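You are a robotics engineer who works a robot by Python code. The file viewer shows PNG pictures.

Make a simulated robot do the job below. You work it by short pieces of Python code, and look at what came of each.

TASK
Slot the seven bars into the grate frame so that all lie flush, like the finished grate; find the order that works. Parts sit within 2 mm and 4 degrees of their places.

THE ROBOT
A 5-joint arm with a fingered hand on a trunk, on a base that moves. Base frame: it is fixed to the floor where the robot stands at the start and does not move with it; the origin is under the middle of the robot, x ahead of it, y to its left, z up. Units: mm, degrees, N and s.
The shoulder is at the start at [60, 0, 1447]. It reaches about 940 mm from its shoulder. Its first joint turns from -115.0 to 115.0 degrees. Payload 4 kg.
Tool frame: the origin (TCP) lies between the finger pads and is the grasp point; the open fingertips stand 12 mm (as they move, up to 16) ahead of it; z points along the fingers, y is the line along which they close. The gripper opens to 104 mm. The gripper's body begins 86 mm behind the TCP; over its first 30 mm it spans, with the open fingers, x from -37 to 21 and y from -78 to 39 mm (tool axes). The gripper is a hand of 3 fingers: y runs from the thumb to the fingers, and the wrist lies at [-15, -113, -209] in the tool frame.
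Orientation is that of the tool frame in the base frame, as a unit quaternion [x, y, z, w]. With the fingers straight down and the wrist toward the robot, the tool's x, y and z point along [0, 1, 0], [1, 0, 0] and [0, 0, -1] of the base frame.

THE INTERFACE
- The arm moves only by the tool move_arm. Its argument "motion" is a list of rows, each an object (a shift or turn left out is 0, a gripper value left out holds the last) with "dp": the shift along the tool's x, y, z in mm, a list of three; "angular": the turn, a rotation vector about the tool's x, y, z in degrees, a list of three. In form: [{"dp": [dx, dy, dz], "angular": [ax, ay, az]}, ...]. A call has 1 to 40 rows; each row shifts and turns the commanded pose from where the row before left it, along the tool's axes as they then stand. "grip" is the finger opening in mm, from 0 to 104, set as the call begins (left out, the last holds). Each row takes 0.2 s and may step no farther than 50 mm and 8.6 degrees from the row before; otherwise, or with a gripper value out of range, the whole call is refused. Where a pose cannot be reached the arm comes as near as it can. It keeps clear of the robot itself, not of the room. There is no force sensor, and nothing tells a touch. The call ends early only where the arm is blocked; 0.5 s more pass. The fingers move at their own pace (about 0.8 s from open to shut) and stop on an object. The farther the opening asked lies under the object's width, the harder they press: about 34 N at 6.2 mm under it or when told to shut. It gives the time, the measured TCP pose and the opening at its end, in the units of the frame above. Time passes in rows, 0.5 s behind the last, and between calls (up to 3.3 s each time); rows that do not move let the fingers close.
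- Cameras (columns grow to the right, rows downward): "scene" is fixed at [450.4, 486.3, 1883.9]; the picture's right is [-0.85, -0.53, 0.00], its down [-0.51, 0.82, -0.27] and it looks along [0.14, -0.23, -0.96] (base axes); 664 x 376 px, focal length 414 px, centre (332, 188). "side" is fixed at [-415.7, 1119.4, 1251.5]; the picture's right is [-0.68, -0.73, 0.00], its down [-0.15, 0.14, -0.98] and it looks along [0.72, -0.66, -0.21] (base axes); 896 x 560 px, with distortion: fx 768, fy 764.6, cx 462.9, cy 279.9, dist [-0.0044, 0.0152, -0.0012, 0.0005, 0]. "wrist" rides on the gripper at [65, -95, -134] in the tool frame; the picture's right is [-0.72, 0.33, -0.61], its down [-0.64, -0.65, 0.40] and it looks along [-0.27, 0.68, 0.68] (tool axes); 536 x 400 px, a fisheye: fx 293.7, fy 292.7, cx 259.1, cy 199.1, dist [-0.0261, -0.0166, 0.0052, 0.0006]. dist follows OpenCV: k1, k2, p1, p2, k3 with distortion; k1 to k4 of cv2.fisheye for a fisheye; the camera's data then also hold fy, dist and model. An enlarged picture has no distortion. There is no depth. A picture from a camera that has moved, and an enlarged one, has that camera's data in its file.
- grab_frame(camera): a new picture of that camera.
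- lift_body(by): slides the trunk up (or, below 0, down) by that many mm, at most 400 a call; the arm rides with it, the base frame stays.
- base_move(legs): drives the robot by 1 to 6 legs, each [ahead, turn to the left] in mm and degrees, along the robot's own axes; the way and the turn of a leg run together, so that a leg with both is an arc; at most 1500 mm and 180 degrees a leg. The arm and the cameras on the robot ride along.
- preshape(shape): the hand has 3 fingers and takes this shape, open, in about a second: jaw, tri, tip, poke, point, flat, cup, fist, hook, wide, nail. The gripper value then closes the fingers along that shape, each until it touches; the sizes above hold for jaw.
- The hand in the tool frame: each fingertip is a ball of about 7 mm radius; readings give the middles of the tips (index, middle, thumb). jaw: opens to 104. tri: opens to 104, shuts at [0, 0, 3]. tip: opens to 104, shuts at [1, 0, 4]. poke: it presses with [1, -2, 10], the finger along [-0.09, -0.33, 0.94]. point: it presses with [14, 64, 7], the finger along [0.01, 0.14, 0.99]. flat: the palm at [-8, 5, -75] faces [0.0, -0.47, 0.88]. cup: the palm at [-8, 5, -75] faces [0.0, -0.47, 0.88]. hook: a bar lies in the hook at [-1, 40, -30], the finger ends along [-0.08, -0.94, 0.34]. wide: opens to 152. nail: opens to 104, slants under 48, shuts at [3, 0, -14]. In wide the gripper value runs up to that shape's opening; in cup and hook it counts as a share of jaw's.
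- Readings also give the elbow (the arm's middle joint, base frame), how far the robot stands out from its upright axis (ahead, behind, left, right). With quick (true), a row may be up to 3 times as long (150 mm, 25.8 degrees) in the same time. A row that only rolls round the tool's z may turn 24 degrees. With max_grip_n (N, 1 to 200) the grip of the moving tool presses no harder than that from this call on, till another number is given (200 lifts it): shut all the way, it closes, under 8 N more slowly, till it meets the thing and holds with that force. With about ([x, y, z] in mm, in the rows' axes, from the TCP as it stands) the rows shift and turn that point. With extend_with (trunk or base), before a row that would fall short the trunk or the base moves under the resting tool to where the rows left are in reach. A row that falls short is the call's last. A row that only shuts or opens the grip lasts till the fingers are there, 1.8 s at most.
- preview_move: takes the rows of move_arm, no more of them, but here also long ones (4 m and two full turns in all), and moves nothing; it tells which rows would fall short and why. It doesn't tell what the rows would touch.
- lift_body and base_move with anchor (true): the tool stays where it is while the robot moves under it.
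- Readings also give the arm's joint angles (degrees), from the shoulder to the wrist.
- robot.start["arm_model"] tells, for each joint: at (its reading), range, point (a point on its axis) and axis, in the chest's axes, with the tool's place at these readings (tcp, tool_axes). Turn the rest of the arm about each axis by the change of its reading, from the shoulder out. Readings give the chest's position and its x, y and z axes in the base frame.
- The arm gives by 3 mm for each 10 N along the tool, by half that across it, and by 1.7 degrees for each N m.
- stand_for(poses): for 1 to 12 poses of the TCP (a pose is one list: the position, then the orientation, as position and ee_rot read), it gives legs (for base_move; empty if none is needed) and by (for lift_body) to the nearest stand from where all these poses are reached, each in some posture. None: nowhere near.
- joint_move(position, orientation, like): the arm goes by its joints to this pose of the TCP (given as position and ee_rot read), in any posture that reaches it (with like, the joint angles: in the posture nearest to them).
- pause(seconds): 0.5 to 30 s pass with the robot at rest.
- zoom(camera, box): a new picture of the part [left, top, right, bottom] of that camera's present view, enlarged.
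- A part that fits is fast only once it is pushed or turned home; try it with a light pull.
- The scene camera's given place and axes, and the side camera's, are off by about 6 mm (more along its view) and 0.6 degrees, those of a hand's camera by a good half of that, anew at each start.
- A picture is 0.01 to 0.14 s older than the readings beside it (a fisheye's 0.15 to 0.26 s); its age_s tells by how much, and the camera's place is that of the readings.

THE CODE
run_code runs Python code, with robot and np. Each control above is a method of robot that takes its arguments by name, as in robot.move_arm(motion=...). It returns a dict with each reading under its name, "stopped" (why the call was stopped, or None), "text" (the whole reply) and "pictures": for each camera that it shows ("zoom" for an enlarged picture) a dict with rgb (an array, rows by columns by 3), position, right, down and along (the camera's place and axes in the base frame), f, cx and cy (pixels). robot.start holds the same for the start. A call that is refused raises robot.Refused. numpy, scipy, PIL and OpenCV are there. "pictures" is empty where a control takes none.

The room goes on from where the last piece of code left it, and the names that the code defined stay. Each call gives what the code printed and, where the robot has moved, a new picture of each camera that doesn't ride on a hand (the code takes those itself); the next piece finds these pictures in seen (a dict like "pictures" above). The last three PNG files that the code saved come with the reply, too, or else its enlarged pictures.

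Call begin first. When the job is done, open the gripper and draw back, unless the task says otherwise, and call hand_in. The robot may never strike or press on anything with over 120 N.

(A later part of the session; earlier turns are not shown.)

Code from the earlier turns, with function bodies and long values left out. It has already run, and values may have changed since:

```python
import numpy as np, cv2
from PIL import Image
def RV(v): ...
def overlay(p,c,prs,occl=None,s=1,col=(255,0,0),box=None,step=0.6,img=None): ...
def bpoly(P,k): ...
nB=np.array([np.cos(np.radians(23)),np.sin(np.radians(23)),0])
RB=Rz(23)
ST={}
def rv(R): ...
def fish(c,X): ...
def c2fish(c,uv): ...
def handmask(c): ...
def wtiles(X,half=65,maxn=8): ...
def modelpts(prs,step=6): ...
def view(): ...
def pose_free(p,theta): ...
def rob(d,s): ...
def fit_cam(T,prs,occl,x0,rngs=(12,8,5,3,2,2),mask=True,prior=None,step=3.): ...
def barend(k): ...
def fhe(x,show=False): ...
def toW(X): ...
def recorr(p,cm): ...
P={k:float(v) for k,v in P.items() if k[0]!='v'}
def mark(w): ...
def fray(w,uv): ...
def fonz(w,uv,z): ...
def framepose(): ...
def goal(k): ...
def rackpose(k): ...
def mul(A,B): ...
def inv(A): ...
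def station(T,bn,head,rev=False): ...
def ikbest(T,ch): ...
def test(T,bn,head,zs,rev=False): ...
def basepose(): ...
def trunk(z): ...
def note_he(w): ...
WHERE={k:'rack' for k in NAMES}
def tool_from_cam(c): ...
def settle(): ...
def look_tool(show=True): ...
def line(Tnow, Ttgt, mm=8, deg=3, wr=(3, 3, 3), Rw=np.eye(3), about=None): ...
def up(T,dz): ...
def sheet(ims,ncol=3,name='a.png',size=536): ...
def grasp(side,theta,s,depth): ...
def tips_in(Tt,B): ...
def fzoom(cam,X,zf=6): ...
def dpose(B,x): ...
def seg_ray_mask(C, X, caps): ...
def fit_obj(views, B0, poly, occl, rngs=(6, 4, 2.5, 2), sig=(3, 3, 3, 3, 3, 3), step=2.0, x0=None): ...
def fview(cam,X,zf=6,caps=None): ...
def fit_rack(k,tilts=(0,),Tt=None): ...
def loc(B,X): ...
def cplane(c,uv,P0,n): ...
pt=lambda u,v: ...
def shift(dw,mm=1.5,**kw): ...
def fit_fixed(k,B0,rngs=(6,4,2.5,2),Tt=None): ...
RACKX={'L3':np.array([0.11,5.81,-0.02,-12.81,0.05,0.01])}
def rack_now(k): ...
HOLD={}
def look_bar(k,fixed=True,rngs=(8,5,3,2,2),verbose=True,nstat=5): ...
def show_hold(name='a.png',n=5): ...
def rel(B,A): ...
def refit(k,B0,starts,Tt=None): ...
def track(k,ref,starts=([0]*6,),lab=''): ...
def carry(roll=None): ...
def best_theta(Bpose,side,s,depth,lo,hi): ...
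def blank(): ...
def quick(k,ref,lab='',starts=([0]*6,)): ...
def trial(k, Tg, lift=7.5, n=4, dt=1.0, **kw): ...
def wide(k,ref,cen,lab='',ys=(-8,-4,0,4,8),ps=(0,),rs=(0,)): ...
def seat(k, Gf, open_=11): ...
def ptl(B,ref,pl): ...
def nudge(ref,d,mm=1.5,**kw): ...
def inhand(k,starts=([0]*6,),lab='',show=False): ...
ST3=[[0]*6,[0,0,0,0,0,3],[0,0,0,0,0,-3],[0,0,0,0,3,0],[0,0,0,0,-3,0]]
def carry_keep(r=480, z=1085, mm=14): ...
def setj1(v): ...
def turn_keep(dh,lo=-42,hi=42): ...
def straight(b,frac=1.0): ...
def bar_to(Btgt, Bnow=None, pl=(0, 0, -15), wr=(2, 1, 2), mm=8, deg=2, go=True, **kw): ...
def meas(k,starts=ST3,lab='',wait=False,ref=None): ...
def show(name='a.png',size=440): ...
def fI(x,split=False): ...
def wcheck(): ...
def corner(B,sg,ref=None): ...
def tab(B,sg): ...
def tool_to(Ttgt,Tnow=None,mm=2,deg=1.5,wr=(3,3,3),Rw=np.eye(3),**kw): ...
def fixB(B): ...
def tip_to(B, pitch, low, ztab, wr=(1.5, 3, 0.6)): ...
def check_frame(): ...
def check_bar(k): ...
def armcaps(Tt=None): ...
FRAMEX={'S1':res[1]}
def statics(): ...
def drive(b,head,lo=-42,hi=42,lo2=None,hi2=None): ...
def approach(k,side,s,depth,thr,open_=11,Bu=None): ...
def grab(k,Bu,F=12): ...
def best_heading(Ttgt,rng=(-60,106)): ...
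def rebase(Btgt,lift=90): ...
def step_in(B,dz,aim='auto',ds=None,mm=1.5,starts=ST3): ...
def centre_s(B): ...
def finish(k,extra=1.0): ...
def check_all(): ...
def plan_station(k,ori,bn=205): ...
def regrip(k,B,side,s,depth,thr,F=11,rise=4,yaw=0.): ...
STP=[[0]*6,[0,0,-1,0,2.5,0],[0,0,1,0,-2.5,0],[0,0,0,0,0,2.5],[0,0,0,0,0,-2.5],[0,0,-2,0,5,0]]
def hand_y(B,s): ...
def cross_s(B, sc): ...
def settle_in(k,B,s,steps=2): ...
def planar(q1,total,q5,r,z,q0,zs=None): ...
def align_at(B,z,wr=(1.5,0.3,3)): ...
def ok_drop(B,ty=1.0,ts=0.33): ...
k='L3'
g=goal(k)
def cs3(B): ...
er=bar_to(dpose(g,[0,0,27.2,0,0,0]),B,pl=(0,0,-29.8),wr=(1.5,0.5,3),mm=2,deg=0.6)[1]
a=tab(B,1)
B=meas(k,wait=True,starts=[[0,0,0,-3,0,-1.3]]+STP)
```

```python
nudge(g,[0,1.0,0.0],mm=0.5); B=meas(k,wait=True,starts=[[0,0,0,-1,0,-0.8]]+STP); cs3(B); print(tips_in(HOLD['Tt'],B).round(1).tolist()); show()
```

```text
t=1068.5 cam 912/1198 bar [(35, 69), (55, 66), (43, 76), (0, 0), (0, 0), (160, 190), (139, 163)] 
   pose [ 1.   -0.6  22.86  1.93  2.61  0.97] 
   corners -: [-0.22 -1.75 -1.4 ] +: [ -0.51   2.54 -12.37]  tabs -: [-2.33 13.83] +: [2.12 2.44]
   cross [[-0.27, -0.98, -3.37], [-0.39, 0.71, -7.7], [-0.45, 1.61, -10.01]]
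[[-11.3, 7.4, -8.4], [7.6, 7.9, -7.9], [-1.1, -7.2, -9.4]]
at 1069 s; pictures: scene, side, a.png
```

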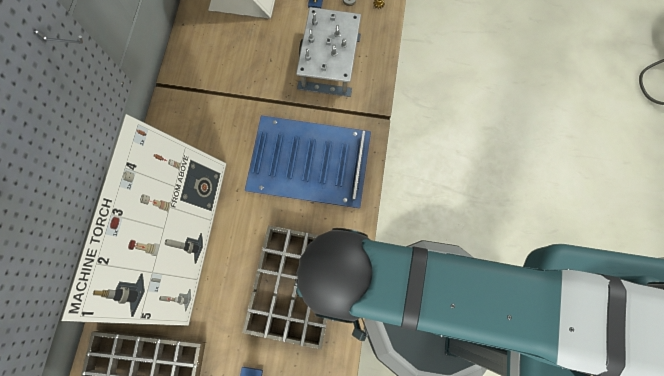

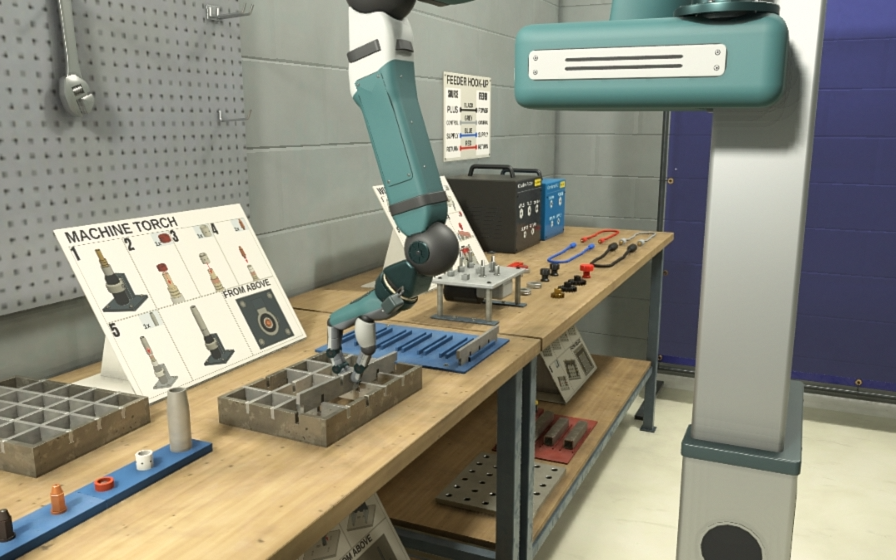

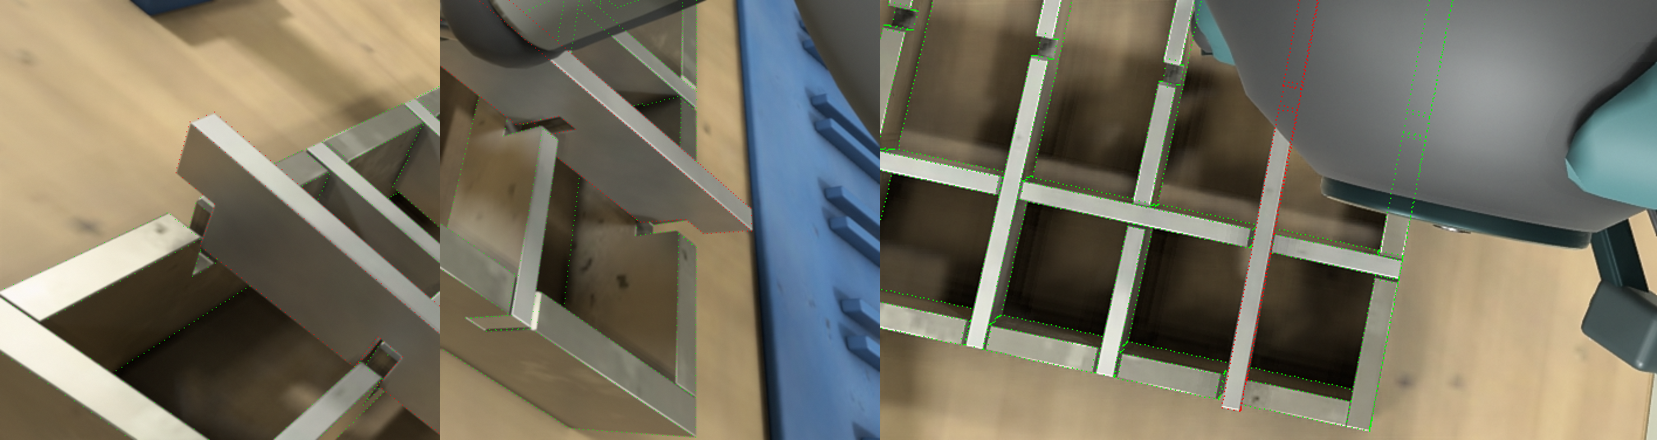

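```python
Lh=130
er=bar_to(dpose(g,[1.0,0,24.5,0,3.2,0]),B,pl=(0,0,-24),wr=(1.5,0.3,3),mm=1,deg=0.4)[1]; print(er); B=meas(k,wait=True,starts=STP); cs3(B); print(tips_in(HOLD['Tt'],B).round(1).tolist()); show()
```

```text
[-0.    0.11  0.  ]
 t=1070.5 cam 912/1217 bar [(54, 72), (60, 65), (51, 68), (0, 0), (0, 0), (170, 196), (146, 167)] 
   pose [ 0.87  0.88 23.73 -1.23  3.01 -0.16] 
   corners -: [-0.53  0.65  0.34] +: [ -0.87  -0.17 -12.39]  tabs -: [ 0.98 15.61] +: [0.14 2.4 ]
   cross [[-0.59, 0.5, -1.93], [-0.72, 0.18, -6.97], [-0.79, 0.01, -9.64]]
[[-11.4, 7.5, -8.2], [8.4, 7.5, -8.6], [-1.6, -7.5, -8.9]]
at 1071 s; pictures: scene, side, a.png
```

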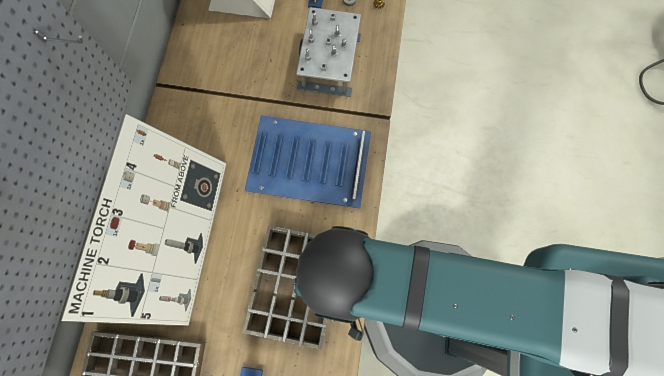

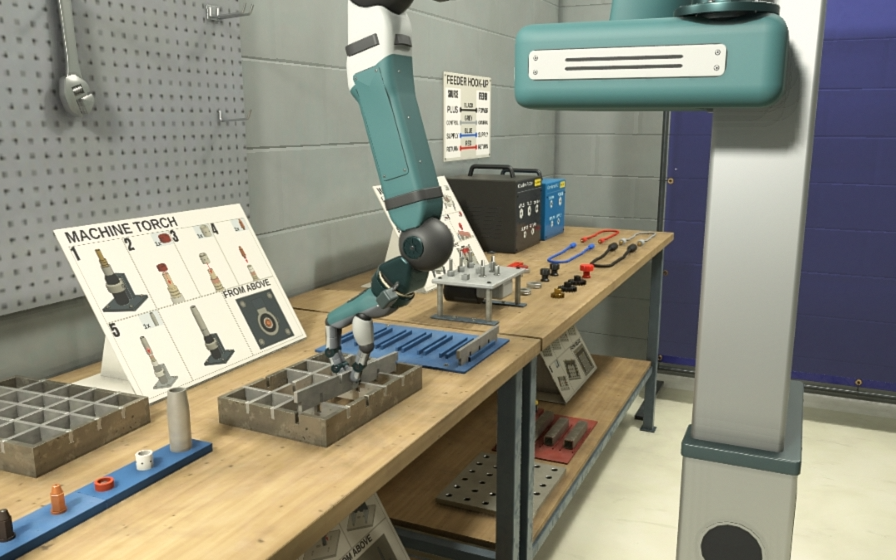

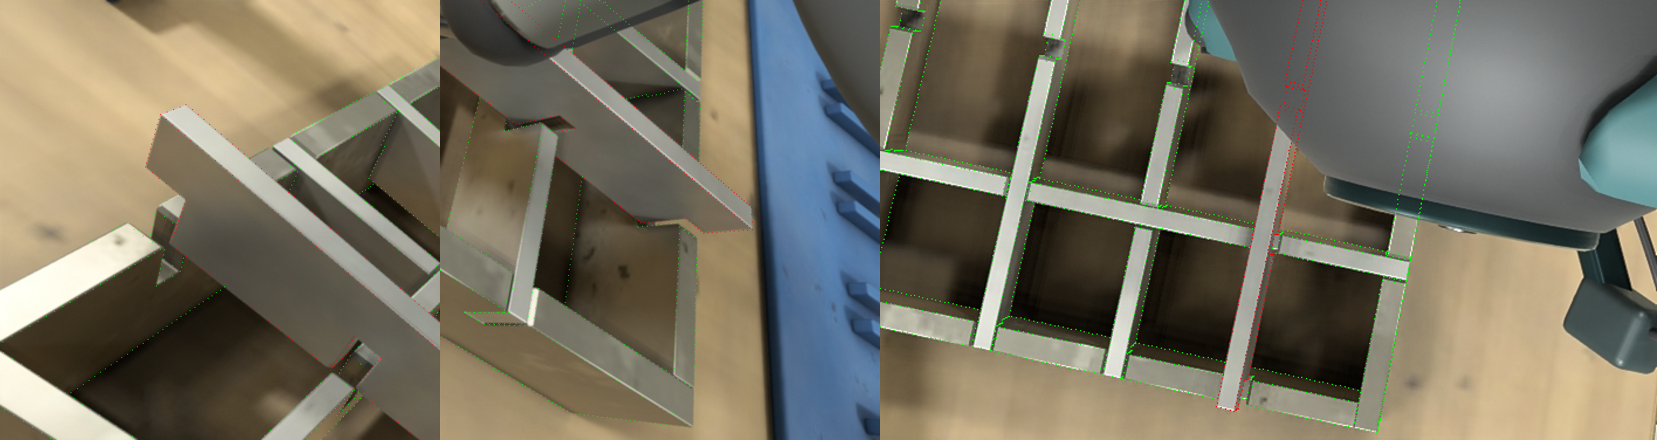

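```python
nudge(g,[0.5,-0.3,0],mm=1); nudge(g,[0,0,-4.2],mm=1.1); B=meas(k,wait=True,starts=STP); cs3(B)
cs=np.mean([cross_s(B,s_)[0] for s_ in (18,69)]); y0=ptl(B,g,[0,0,-10])[1]
nudge(g,[np.clip(-0.1-cs,-0.5,0.5),-0.7*y0,0],mm=1); nudge(g,[0,0,-4.0],mm=1.0); B=meas(k,wait=True,starts=STP); cs3(B)
print(tips_in(HOLD['Tt'],B).round(1).tolist(),tips_in(HOLD['Tt'],g).round(1).tolist()); show()
```

```text
t=1072.5 cam 816/1145 bar [(49, 69), (56, 62), (43, 71), (0, 0), (0, 0), (150, 174), (137, 154)] 
   pose [ 1.02  0.   19.85 -0.19  2.13 -3.32] 
   corners -: [ 0.2   6.97 -5.43] +: [ -0.38  -7.1  -14.42]  tabs -: [7.27 9.78] +: [-7.33  0.45]
   cross [[0.09, 4.46, -7.04], [-0.13, -1.11, -10.59], [-0.25, -4.06, -12.48]]
 t=1074.3 cam 840/1167 bar [(49, 63), (53, 68), (45, 71), (0, 0), (0, 0), (136, 156), (129, 143)] 
   pose [ 0.45 -0.42 17.36  0.2   1.02 -3.41] 
   corners -: [  0.16   6.92 -10.28] +: [ -0.31  -7.53 -14.6 ]  tabs -: [7.13 4.85] +: [-7.86  0.37]
   cross [[0.07, 4.34, -11.05], [-0.11, -1.38, -12.76], [-0.21, -4.41, -13.67]]
[[-10.5, 7.7, -7.8], [6.7, 8.7, -9.4], [-0.9, -7.5, -8.8]] [[-9.7, 7.9, 9.7], [7.5, 7.9, 7.8], [-1.0, -7.8, 8.5]]
at 1074 s; pictures: scene, side, a.png
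```

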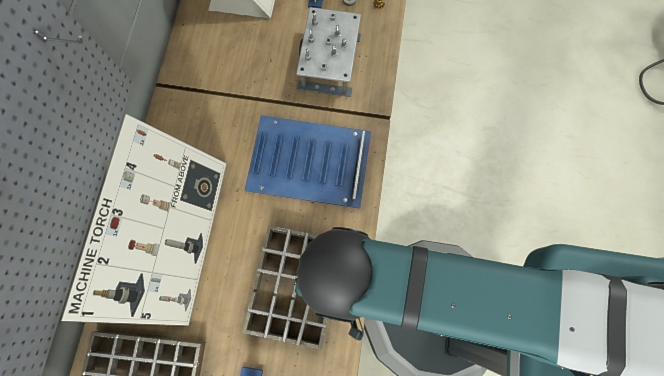

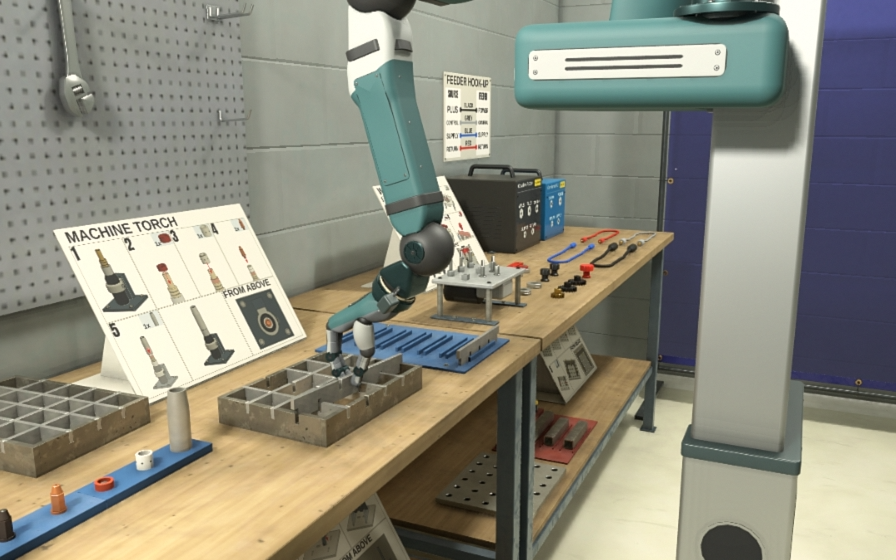

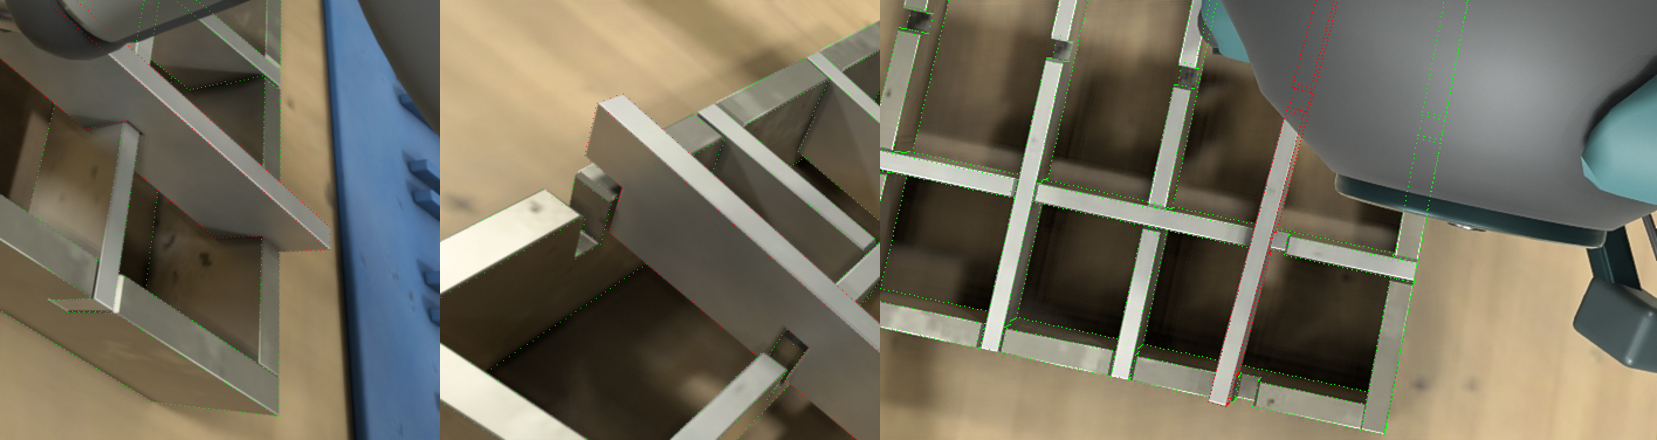

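```python
def yaw_step(B,mx=1.5,clear=1.5,ratio=1.15):
    g=goal(HOLD['k']); r_=rel(B,g); dy=np.clip(-r_[5],-mx,mx); pit=r_[4]-ratio*dy; Lh=bpoly(P,HOLD['k'])[:,0].max()
    z=14.75+clear+abs(np.radians(pit))*(Lh-4); R=g[0]@RV([0,pit,r_[5]+dy]); pl=np.array([0,0,-24.])
    Bt=(R,g[1]+g[0]@[0,0,z-24]-R@pl); er=bar_to(Bt,B,pl=pl,wr=(1.5,0.3,3),mm=1.2,deg=0.5)[1]; print('res',er,'z',z)
    return meas(HOLD['k'],wait=True,starts=ST3+[[0,0,0,0,0,1.5],[0,0,0,0,0,-1.5]])
nudge(g,[0,0.2,1.8],mm=1); B=meas(k,wait=True); cs3(B)
B=yaw_step(B,1.5); cs3(B)
B=yaw_step(B,1.5); cs3(B); print(tips_in(HOLD['Tt'],B).round(1).tolist()); show()
```

```text
t=1075.4 cam 844/1165 bar [(55, 64), (53, 69), (44, 70), (0, 0), (0, 0), (140, 158), (132, 148)] 
   pose [ 0.31  0.11 17.97 -1.11  0.63 -3.32] 
   corners -: [  0.18   6.59 -10.57] +: [ -0.25  -7.51 -13.08]  tabs -: [7.14 4.53] +: [-7.49  1.92]
   cross [[0.1, 4.07, -11.02], [-0.07, -1.5, -12.01], [-0.16, -4.46, -12.54]]
res [-0.    0.65  0.  ] z 18.668042150671056
 t=1077.2 cam 849/1144 bar [(57, 62), (58, 71), (50, 68), (0, 0), (0, 0), (133, 154), (125, 144)] 
   pose [ 0.12  0.62 18.47  0.02  0.95 -1.34] 
   corners -: [-0.33  3.47 -9.31] +: [ -0.43  -2.19 -13.35]  tabs -: [3.57 5.81] +: [-2.31  1.62]
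   cross [[-0.35, 2.46, -10.03], [-0.39, 0.22, -11.63], [-0.41, -0.97, -12.48]]
res [-0.    0.52  0.  ] z 17.53314906508876
 t=1078.8 cam 865/1150 bar [(58, 65), (48, 60), (47, 68), (0, 0), (0, 0), (143, 160), (114, 147)] 
   pose [ 0.34 -0.06 17.3   0.21  0.75 -0.1 ] 
   corners -: [ -0.04   0.27 -10.9 ] +: [ -0.06  -0.16 -14.08]  tabs -: [0.22 4.21] +: [-0.23  0.9 ]
   cross [[-0.04, 0.19, -11.47], [-0.05, 0.02, -12.73], [-0.05, -0.07, -13.4]]
[[-9.8, 7.9, -7.7], [6.5, 8.6, -8.9], [-0.5, -7.4, -8.6]]
at 1079 s; pictures: scene, side, a.png
```

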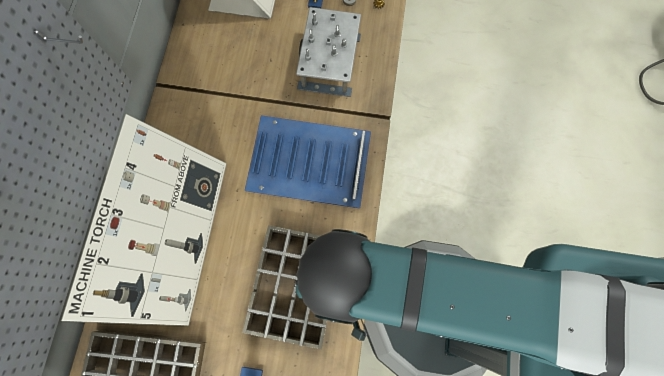

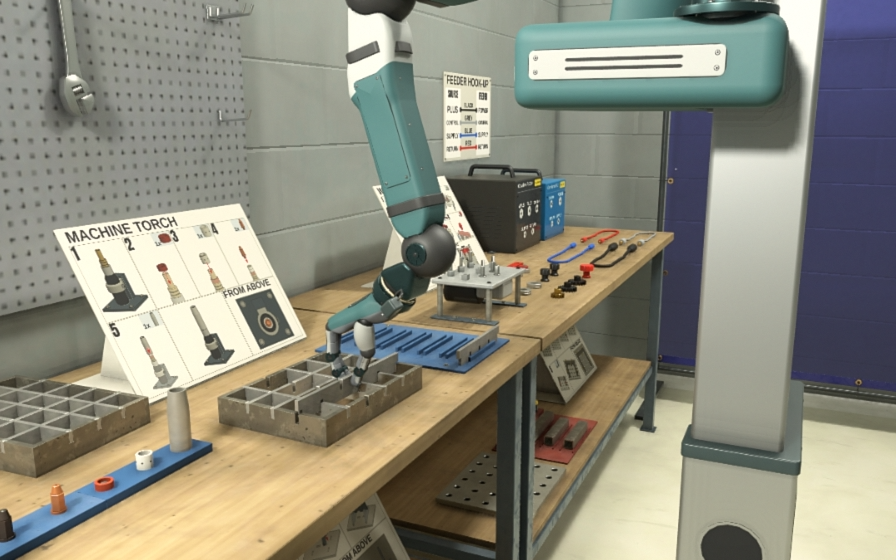

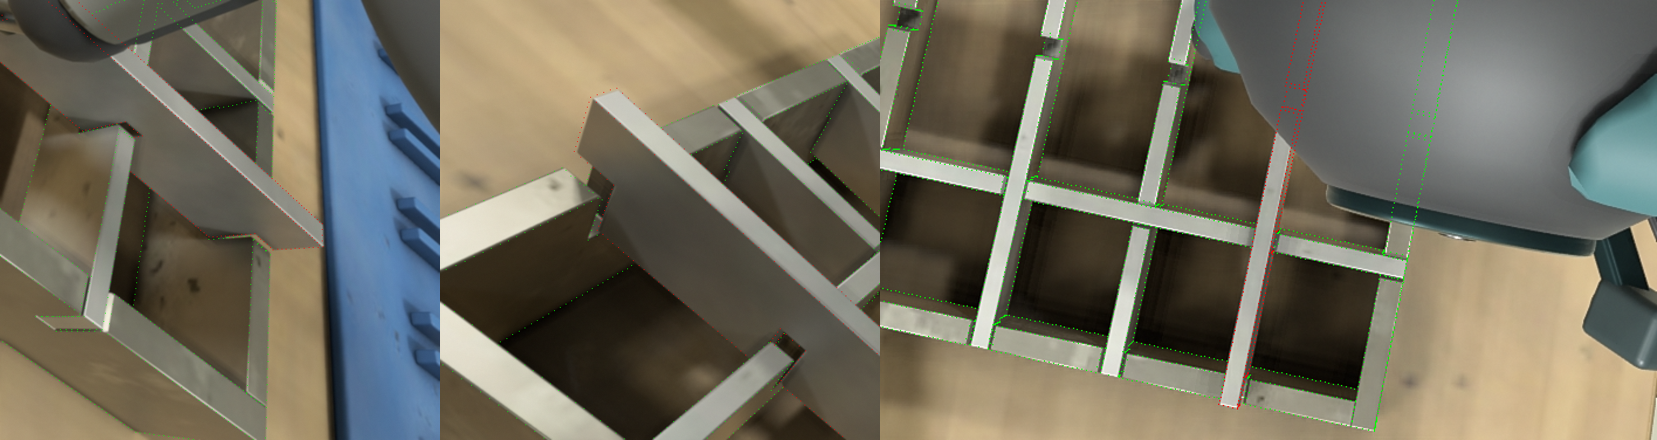

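```python
nudge(g,[0,0,-6.5],mm=1.3); B=meas(k,wait=True,starts=STP); cs3(B); print(tips_in(HOLD['Tt'],g).round(1).tolist()); show()
```

```text
t=1080.9 cam 809/1102 bar [(58, 65), (45, 55), (45, 61), (0, 0), (0, 0), (115, 126), (110, 123)] 
   pose [-0.3   0.39 10.84 -0.21 -1.5   0.02] 
   corners -: [  0.52   0.23 -22.12] +: [  0.44   0.32 -15.77]  tabs -: [ 0.29 -7.2 ] +: [ 0.38 -0.6 ]
   cross [[0.5, 0.25, -20.99], [0.47, 0.28, -18.47], [0.45, 0.3, -17.14]]
[[-10.4, 8.6, 1.9], [6.6, 9.1, 2.0], [-1.1, -6.9, 2.4]]
at 1081 s; pictures: scene, side, a.png
```

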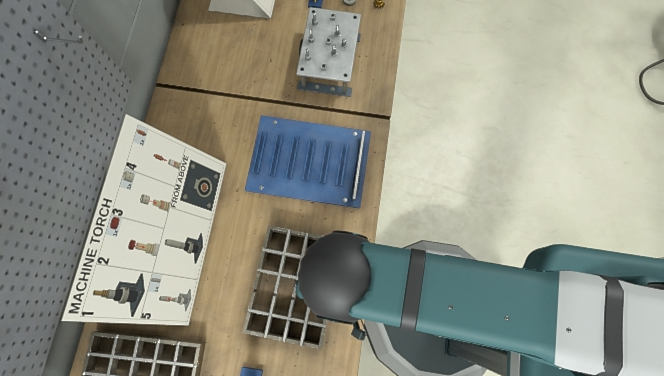

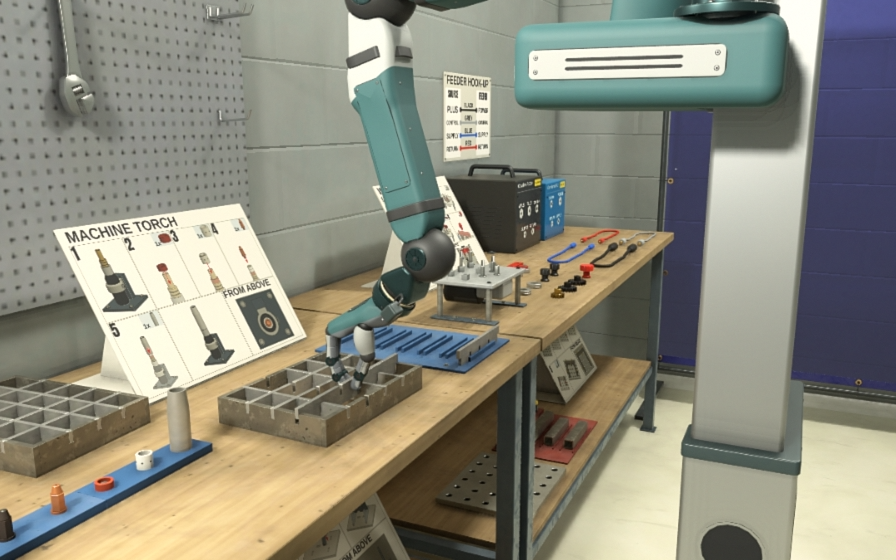

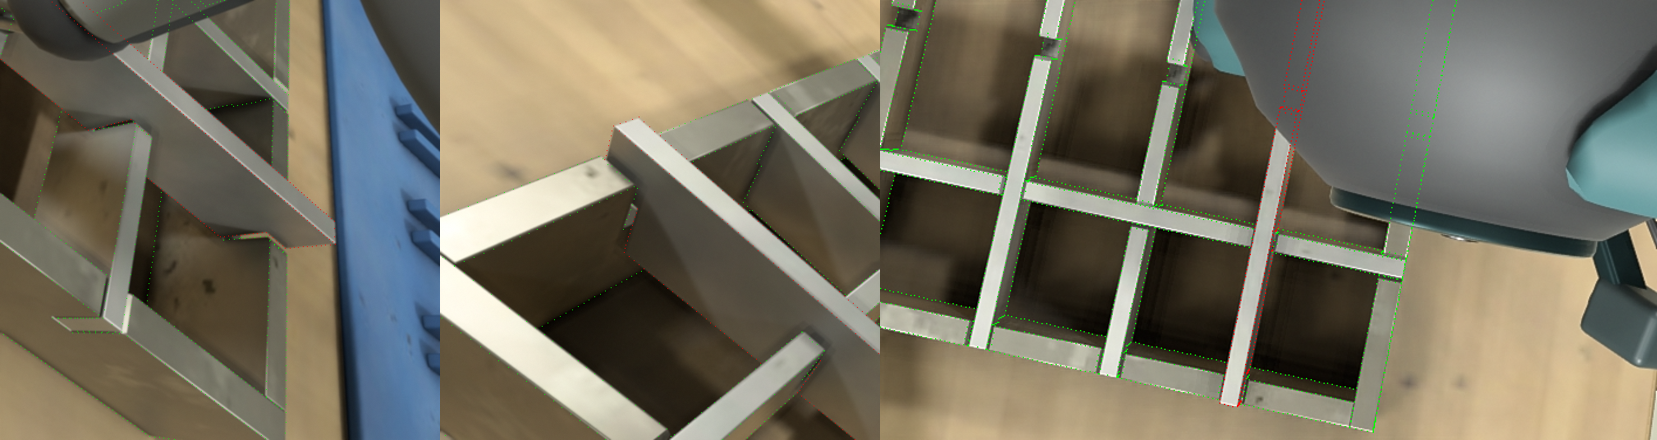

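```python
nudge(g,[0,-0.4,0],mm=1); B=settle_in(k,B,0,steps=3); cs3(B); print(tips_in(HOLD['Tt'],g).round(1).tolist()); show()
```

```text
t=1082.8 cam 833/1161 bar [(45, 53), (52, 56), (45, 65), (0, 0), (0, 0), (98, 110), (97, 110)] 
   pose [-0.54  0.    6.6  -0.23 -2.04  0.02] 
   corners -: [  0.6   -0.16 -27.51] +: [  0.45  -0.07 -18.86]  tabs -: [ -0.11 -12.64] +: [-0.01 -3.65]
 t=1084.5 cam 826/1124 bar [(43, 50), (44, 47), (47, 63), (0, 0), (0, 0), (78, 96), (88, 97)] 
   pose [-0.37 -0.32  4.14  0.44 -1.8   0.04] 
   corners -: [  0.63  -0.16 -29.47] +: [  0.51  -0.03 -21.83]  tabs -: [ -0.27 -14.57] +: [-0.14 -6.64]
 t=1086.2 cam 798/1166 bar [(45, 50), (43, 46), (44, 61), (0, 0), (0, 0), (84, 96), (79, 89)] 
   pose [ 0.34  0.23  0.11  0.08 -0.11 -0.03] 
   corners -: [  0.39   0.34 -29.91] +: [  0.39   0.21 -29.47]  tabs -: [  0.32 -14.87] +: [  0.19 -14.41]
   cross [[0.39, 0.32, -29.83], [0.39, 0.27, -29.66], [0.39, 0.24, -29.56]]
[[-9.8, 8.8, -8.1], [7.3, 8.7, -8.5], [-0.3, -7.5, -8.2]]
at 1086 s; pictures: scene, side, a.png
```

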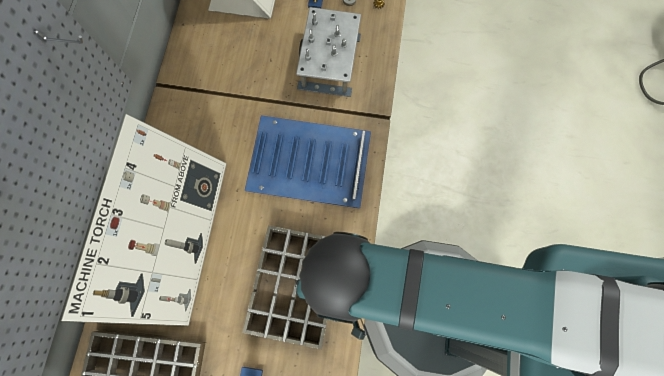

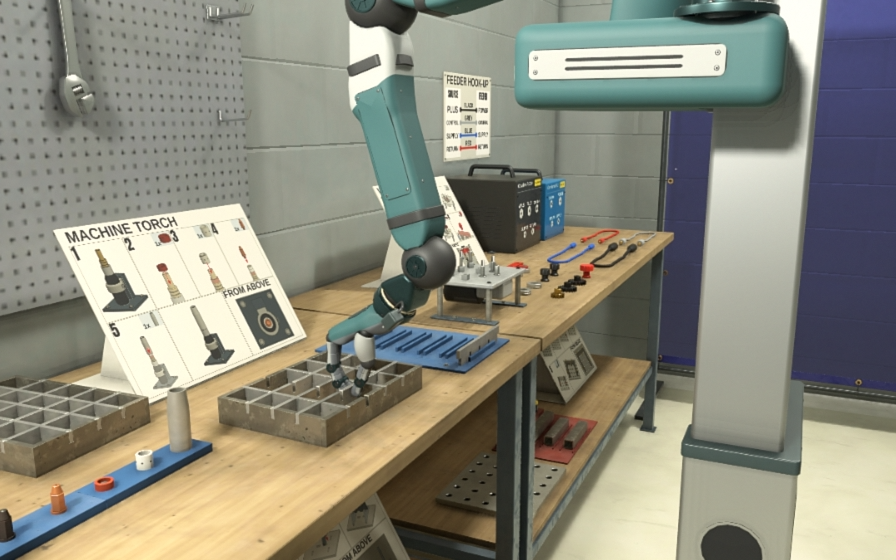

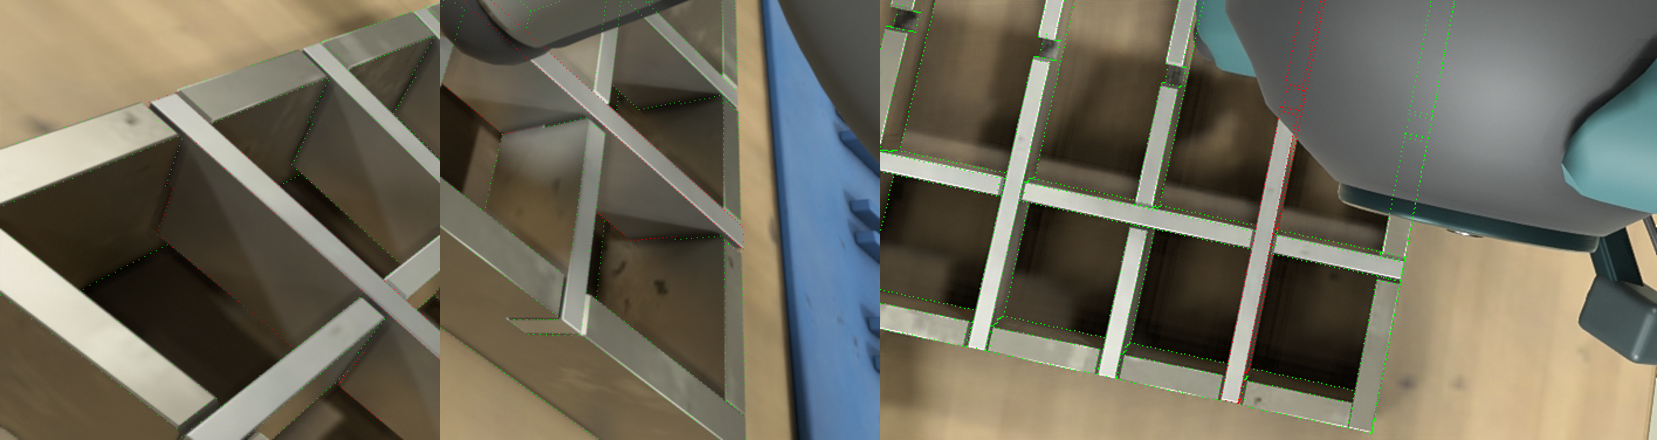

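```python
nudge(g,[-0.45,-0.2,0],mm=1); B=meas(k,wait=True); cs3(B)
finish(k,extra=0.6); carry_keep(r=470,z=1085); setj1(45); print(ST['p']@RB)
check_all()
res4=fit_rack('S4',tilts=(0,))
k='S4'; g=goal(k); ref=rackpose(k)
pl=bpoly(P,k); x,y=pl[:,0],pl[:,1]; x1,y1=np.roll(x,-1),np.roll(y,-1); cr=x*y1-x1*y; A=cr.sum()/2
print('COM',((x+x1)*cr).sum()/6/A,((y+y1)*cr).sum()/6/A,'mass',abs(A)*6*7.85e-3); print(pl.round(1).tolist())
print('goal vs rack',rv(g[0]@ref[0].T),g[1]@RB,ref[1]@RB, g[0][:,0]@RB, ref[0][:,0]@RB)
for th in (24,28,32):
    print(th); test(mul(ref,grasp(1,th,-5,4.2)),195,23,1447); test(mul(g,grasp(1,th,-5,4.2)),200,23,1300)
```

```text
t=1087.3 cam 831/1192 bar [(45, 48), (46, 50), (43, 60), (0, 0), (0, 0), (88, 99), (78, 88)] 
   pose [ 0.36  0.25  0.08  0.09 -0.09 -0.03] 
   corners -: [  0.41   0.35 -29.91] +: [  0.4    0.24 -29.52]  tabs -: [  0.33 -14.87] +: [  0.21 -14.46]
   cross [[0.41, 0.33, -29.84], [0.4, 0.29, -29.69], [0.4, 0.26, -29.61]]
[ 598.36  -62.46 1086.  ]
frame moved [-0.01  0.    0.01] [485, 483, 803]
L1 vs goal [ 0.22  0.   -0.15  0.17 -0.01 -0.06] [(174, 199), (163, 183), (129, 146), (100, 113)]
L2 vs goal [ 0.32 -0.04 -0.11  0.12  0.01  0.07] [(152, 171), (142, 158), (123, 143), (114, 131)]
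L3 vs goal [ 0.82  0.3  -0.19  2.48  0.03  0.03] [(148, 170), (136, 153), (101, 113), (110, 110)]
S1 vs goal [ 0.   -0.15 -0.16 -1.    0.02 -0.01] [(155, 170), (139, 152), (145, 206), (157, 211)]
S2 vs goal [ 0.02 -0.37 -0.25 -0.12 -0.02  0.01] [(118, 127), (98, 108), (153, 161), (153, 162)]
S3 vs goal [-0.36 -0.22  0.03  3.22 -0.01  0.02] [(90, 124), (77, 112), (140, 155), (154, 163)]
S4 [-0.37 -0.    0.05 -0.65  0.05  0.02] [(179, 197), (105, 108), (53, 53)]
COM 0.23800766013026184 -14.085906958638041 mass 240.16902299999998
[[-95.0, 0.0], [95.0, 0.0], [95.0, -14.8], [86.4, -14.8], [86.4, -29.8], [43.4, -29.8], [43.4, -14.8], [36.6, -14.8], [36.6, -29.8], [-1.6, -29.8], [-1.6, -14.8], [-8.4, -14.8], [-8.4, -29.8], [-43.6, -29.8], [-43.6, -14.8], [-50.4, -14.8], [-50.4, -29.8], [-86.4, -29.8], [-86.4, -14.8], [-95.0, -14.8]]
goal vs rack [ 0.    0.   87.61] [700.15 285.07 858.91] [584.24 -76.4  854.86] [ 1.   -0.04  0.  ] [-0. -1.  0.]
24
  base [195.   117.37   0.  ] L 246 q [ 28.46  92.88 107.91 -63.93 -36.49] err 0.00 0.00
  base [ 200.  -425.7    0. ] L 700 q [-59.12 110.98  12.31 -11.74 -35.62] err 9.45 25.33
28
  base [195.   149.03   0.  ] L 255 q [ 32.02  93.4  105.8  -64.34 -41.46] err 0.00 0.00
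  base [ 200.   -328.23    0.  ] L 611 q [-55.59  87.3   49.37  -1.81 -41.46] err 0.00 0.00
32
  base [195.   179.62   0.  ] L 265 q [ 35.22  94.1  103.39 -64.84 -46.07] err 0.00 0.00
  base [ 200.   -254.76    0.  ] L 545 q [-52.39  78.34  72.66 -18.35 -46.07] err 0.00 0.00
at 1099 s; pictures: scene, side, 2973_zoom.png, 2974_zoom.png, 2975_zoom.png
```

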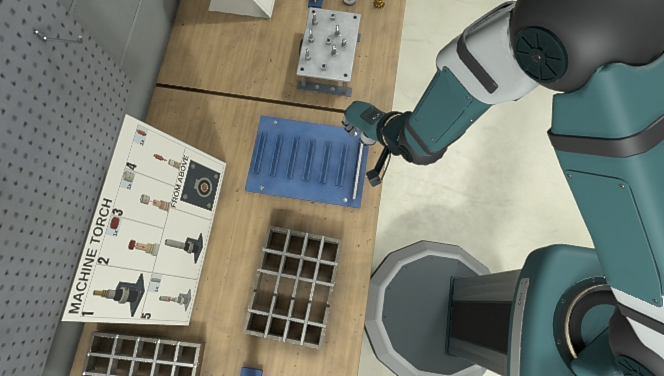

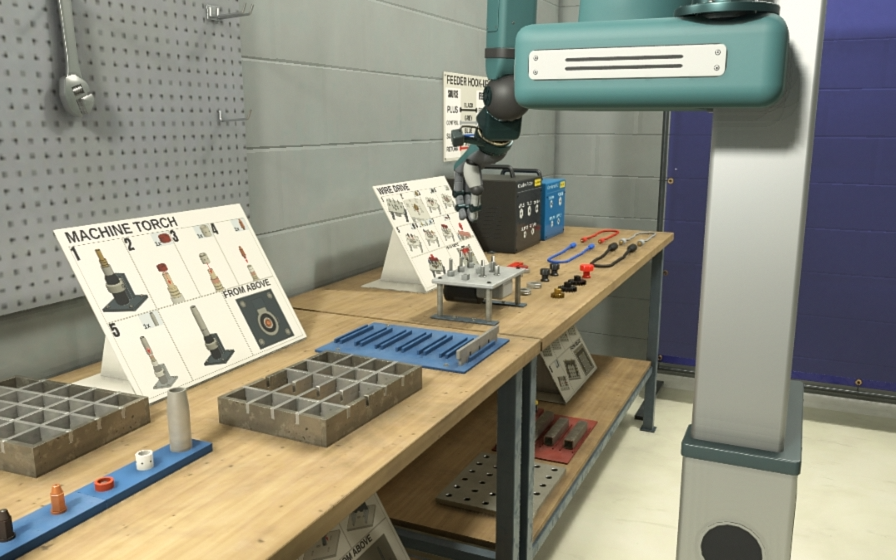

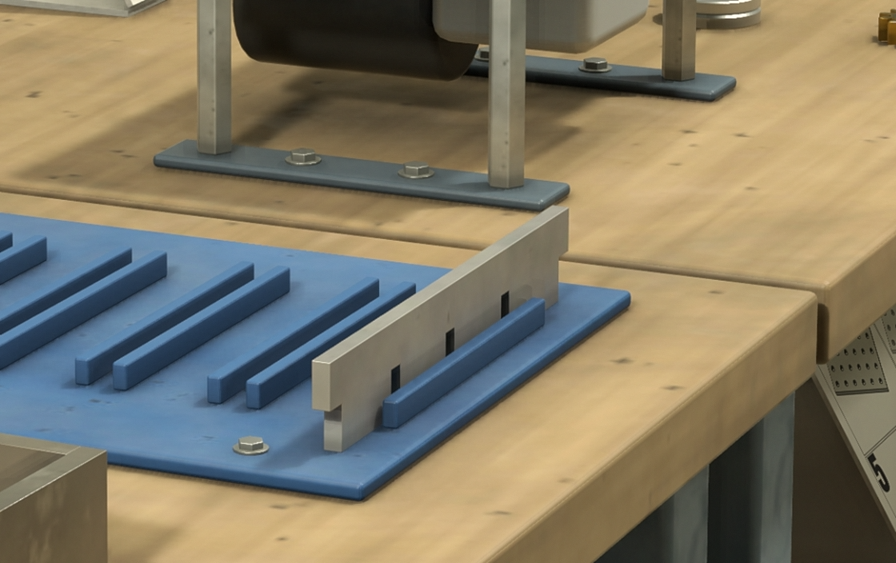

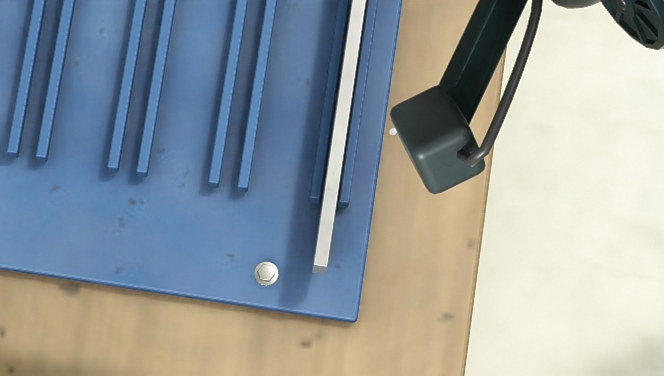

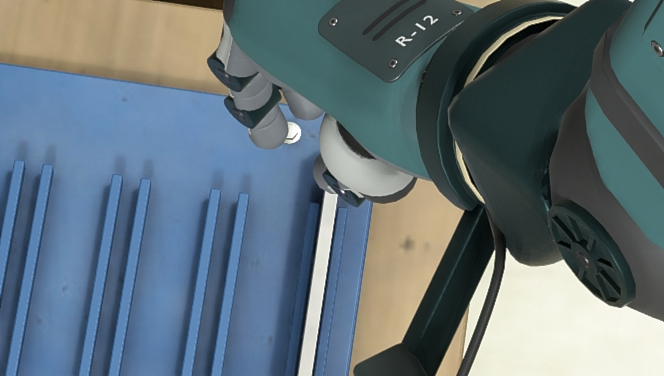

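```python
gL=goal('L3'); gS=goal('S3')
za=fzoom('side',gL[1]+gL[0]@[-110,0,-10],10); zb=fzoom('side',gS[1]+gS[0]@[-80*np.sign(gS[0][:,0]@nB),0,-10],10); zc=fzoom('scene',gL[1]+gL[0]@[-70,10,0],6)
```

```text
at 1099 s; pictures: 2977_zoom.png, 2978_zoom.png, 2979_zoom.png
```

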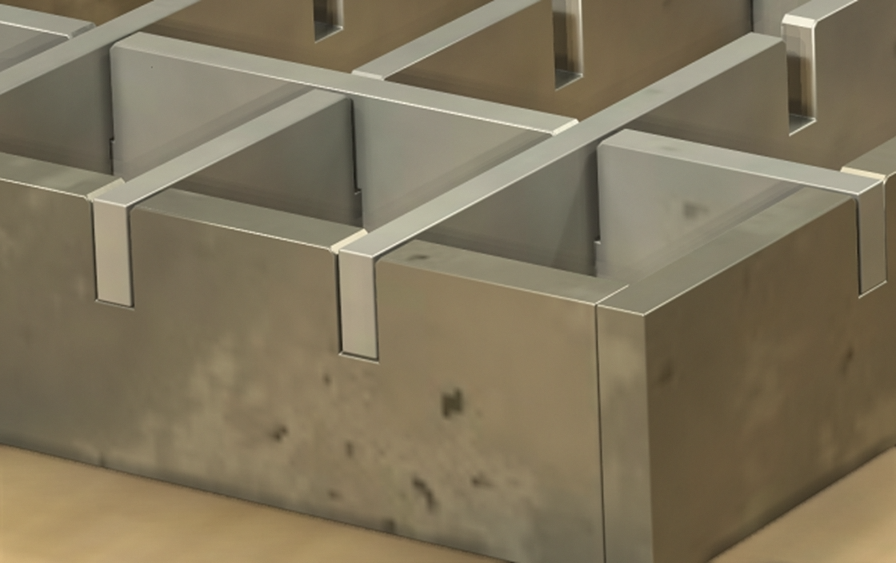

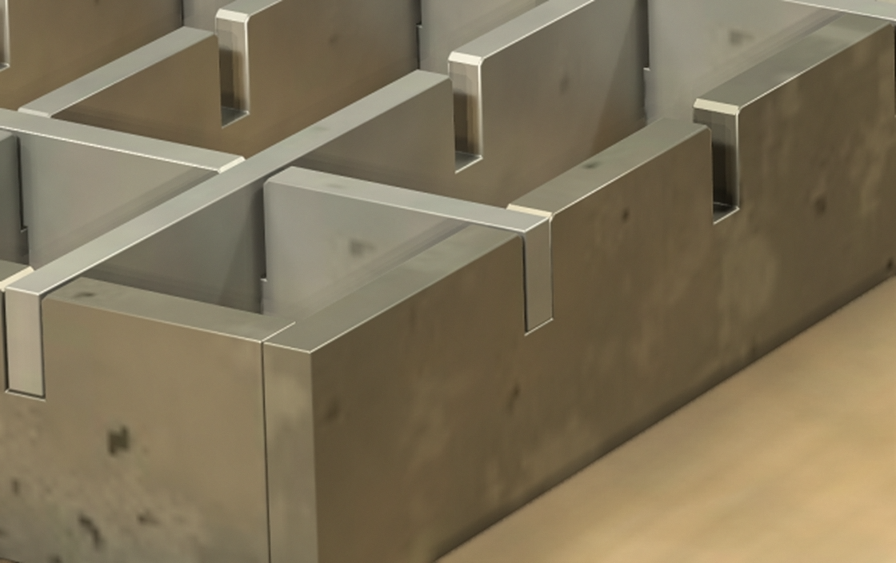

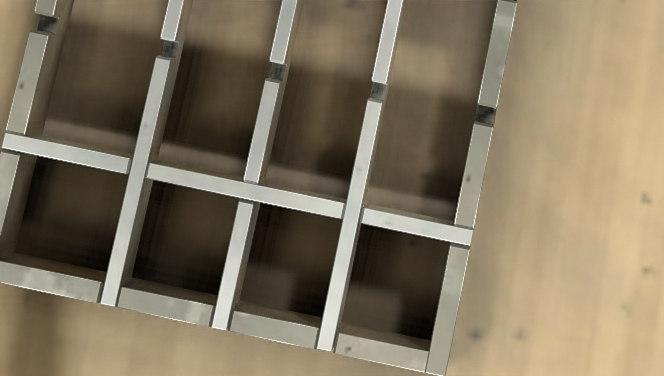

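```python
def refit(j,x0s,zf=8,rngs=(2.5,2,1.5)):
    caps=armcaps(); B0=goal(j); poly=bpoly(P,j); Lh=poly[:,0].max()
    V=[fview(c,B0[1]+B0[0]@[s*Lh,0,-8],zf=(zf if c=='side' else 6),caps=caps) for c in ('side','scene') for s in (-0.75,0,0.75)]
    old=WHERE[j]; WHERE[j]='hand'; oc=statics(); WHERE[j]=old; out=[]
    for x0 in x0s:
        res=fit_obj(V,B0,poly,oc,rngs=rngs,sig=(3,3,3,6,6,6),x0=np.array(x0,float)); print(j,res[1],sum(i for i,_ in res[2]),sum(n for _,n in res[2])); out.append(res)
    return out,V,oc
oldX=dict(FRAMEX); FRAMEX['S3']=np.array([0.02,0.08,-0.15,-0.13,0,0.]); FRAMEX['L3']=np.array([0.36,0.25,-0.15,0,0,0.])
o1,V1,oc1=refit('L3',[[0.36,0.25,-0.15,0,0,0],oldX['L3'],[0,0,-0.15,0,0,0]])
o2,V2,oc2=refit('S3',[FRAMEX['S3'],oldX['S3']])
ims=[]
for res in o1[:2]:
    pr=res[0]+(bpoly(P,'L3'),6.); z,c,_=V1[0]; ims.append(overlay(z,c,[pr],oc1+[pr],step=0.8))
Image.fromarray(np.vstack(ims)).save('a.png')
```

```text
L3 [ 0.52  0.27 -0.18  0.44  0.02  0.02] 654 745
L3 [ 0.79  0.31 -0.21  2.38  0.03  0.03] 648 718
L3 [ 0.52  0.27 -0.18  0.46  0.01  0.01] 651 745
S3 [ 0.07 -0.2  -0.18 -0.35 -0.02  0.01] 618 706
S3 [-0.22 -0.21  0.02  3.21 -0.01  0.02] 676 751
at 1099 s; pictures: a.png
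```

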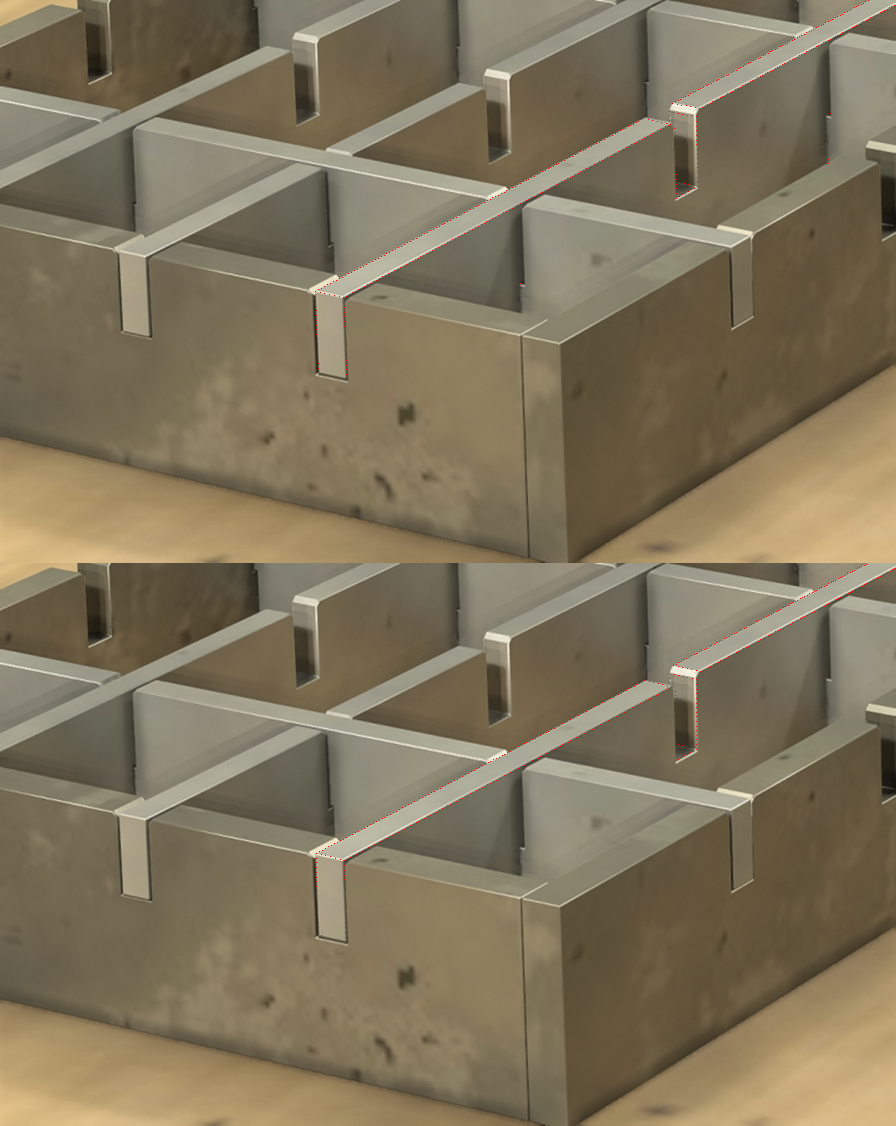

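```python
FRAMEX['L3']=o1[0][1]; FRAMEX['S3']=o2[0][1]; RACKX['S4']=np.array([-0.2,0,0.05,-0.6,0.05,0.02])
T=mul(ref,grasp(1,28,-5,4.2)); b,L=station(T,195,23); print(np.r_[b,0]@RB,L)
drive(b,23,lo=-40,hi=42,lo2=-40,hi2=30); print(ST['q'],ST['p']@RB)
print(best_theta(ref,1,-5,4.2,20,36))
```

```text
[195.   149.03   0.  ] 255.28478604866606
base [194.38 146.71   0.  ] heading 112.54
base [195.12 148.46   0.  ] want [195.   149.03   0.  ] heading 23.27
[ 40.4  49.9 126.4 -37.   -2.4] [ 622.62 -144.79 1083.1 ]
28.0
at 1113 s; pictures: scene, side
```

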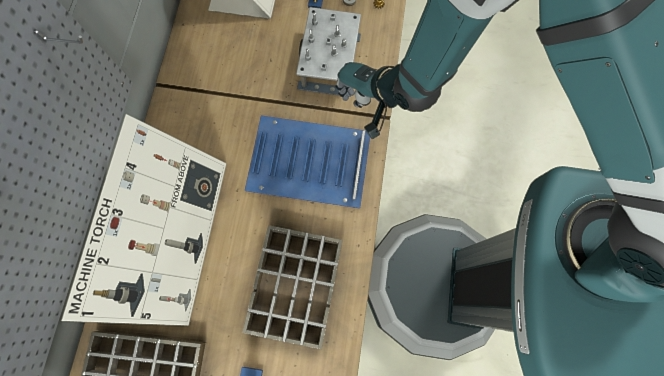

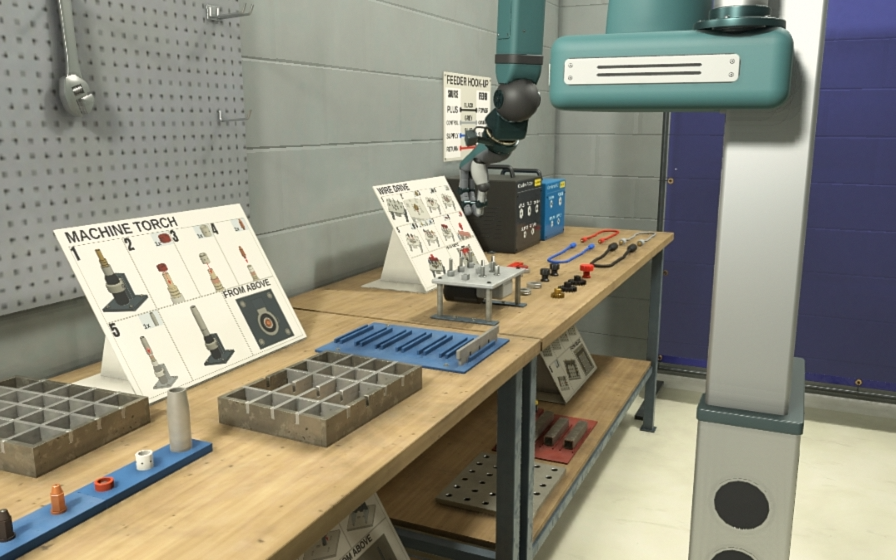

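```python
Bu,Tg=approach(k,1,-4.6,4.2,(20,36),open_=10)
Tt,w,T,x=look_tool(); print(tips_in(Tt,Bu).round(1).tolist()); z=fzoom('side',ref[1],6)
```

```text
theta 28.0 [ 32.29  75.07 124.31 -64.53 -41.46] [ 0. -0.  0.]
inl 106 134 vision-reading: dp(bench) [-1.2   0.61  0.31] dr [ 0.06 -0.02 -0.  ]
inl 73 92 vision-reading: dp(bench) [-0.72  1.89  0.85] dr [-0.08  0.33 -0.08]
tips before last step [[-11.7, 13.4, -10.4], [4.4, 13.3, -1.9], [-3.6, -11.7, -5.6]]
inl 71 91 vision-reading: dp(bench) [-0.41  0.46 -0.07] dr [-0.18  0.24 -0.03]
[[-10.5, 12.3, -12.2], [5.6, 12.2, -3.6], [-2.4, -12.8, -7.3]]
at 1123 s; pictures: scene, side, 3016_zoom.png, 3017_zoom.png, 3018_zoom.png
```

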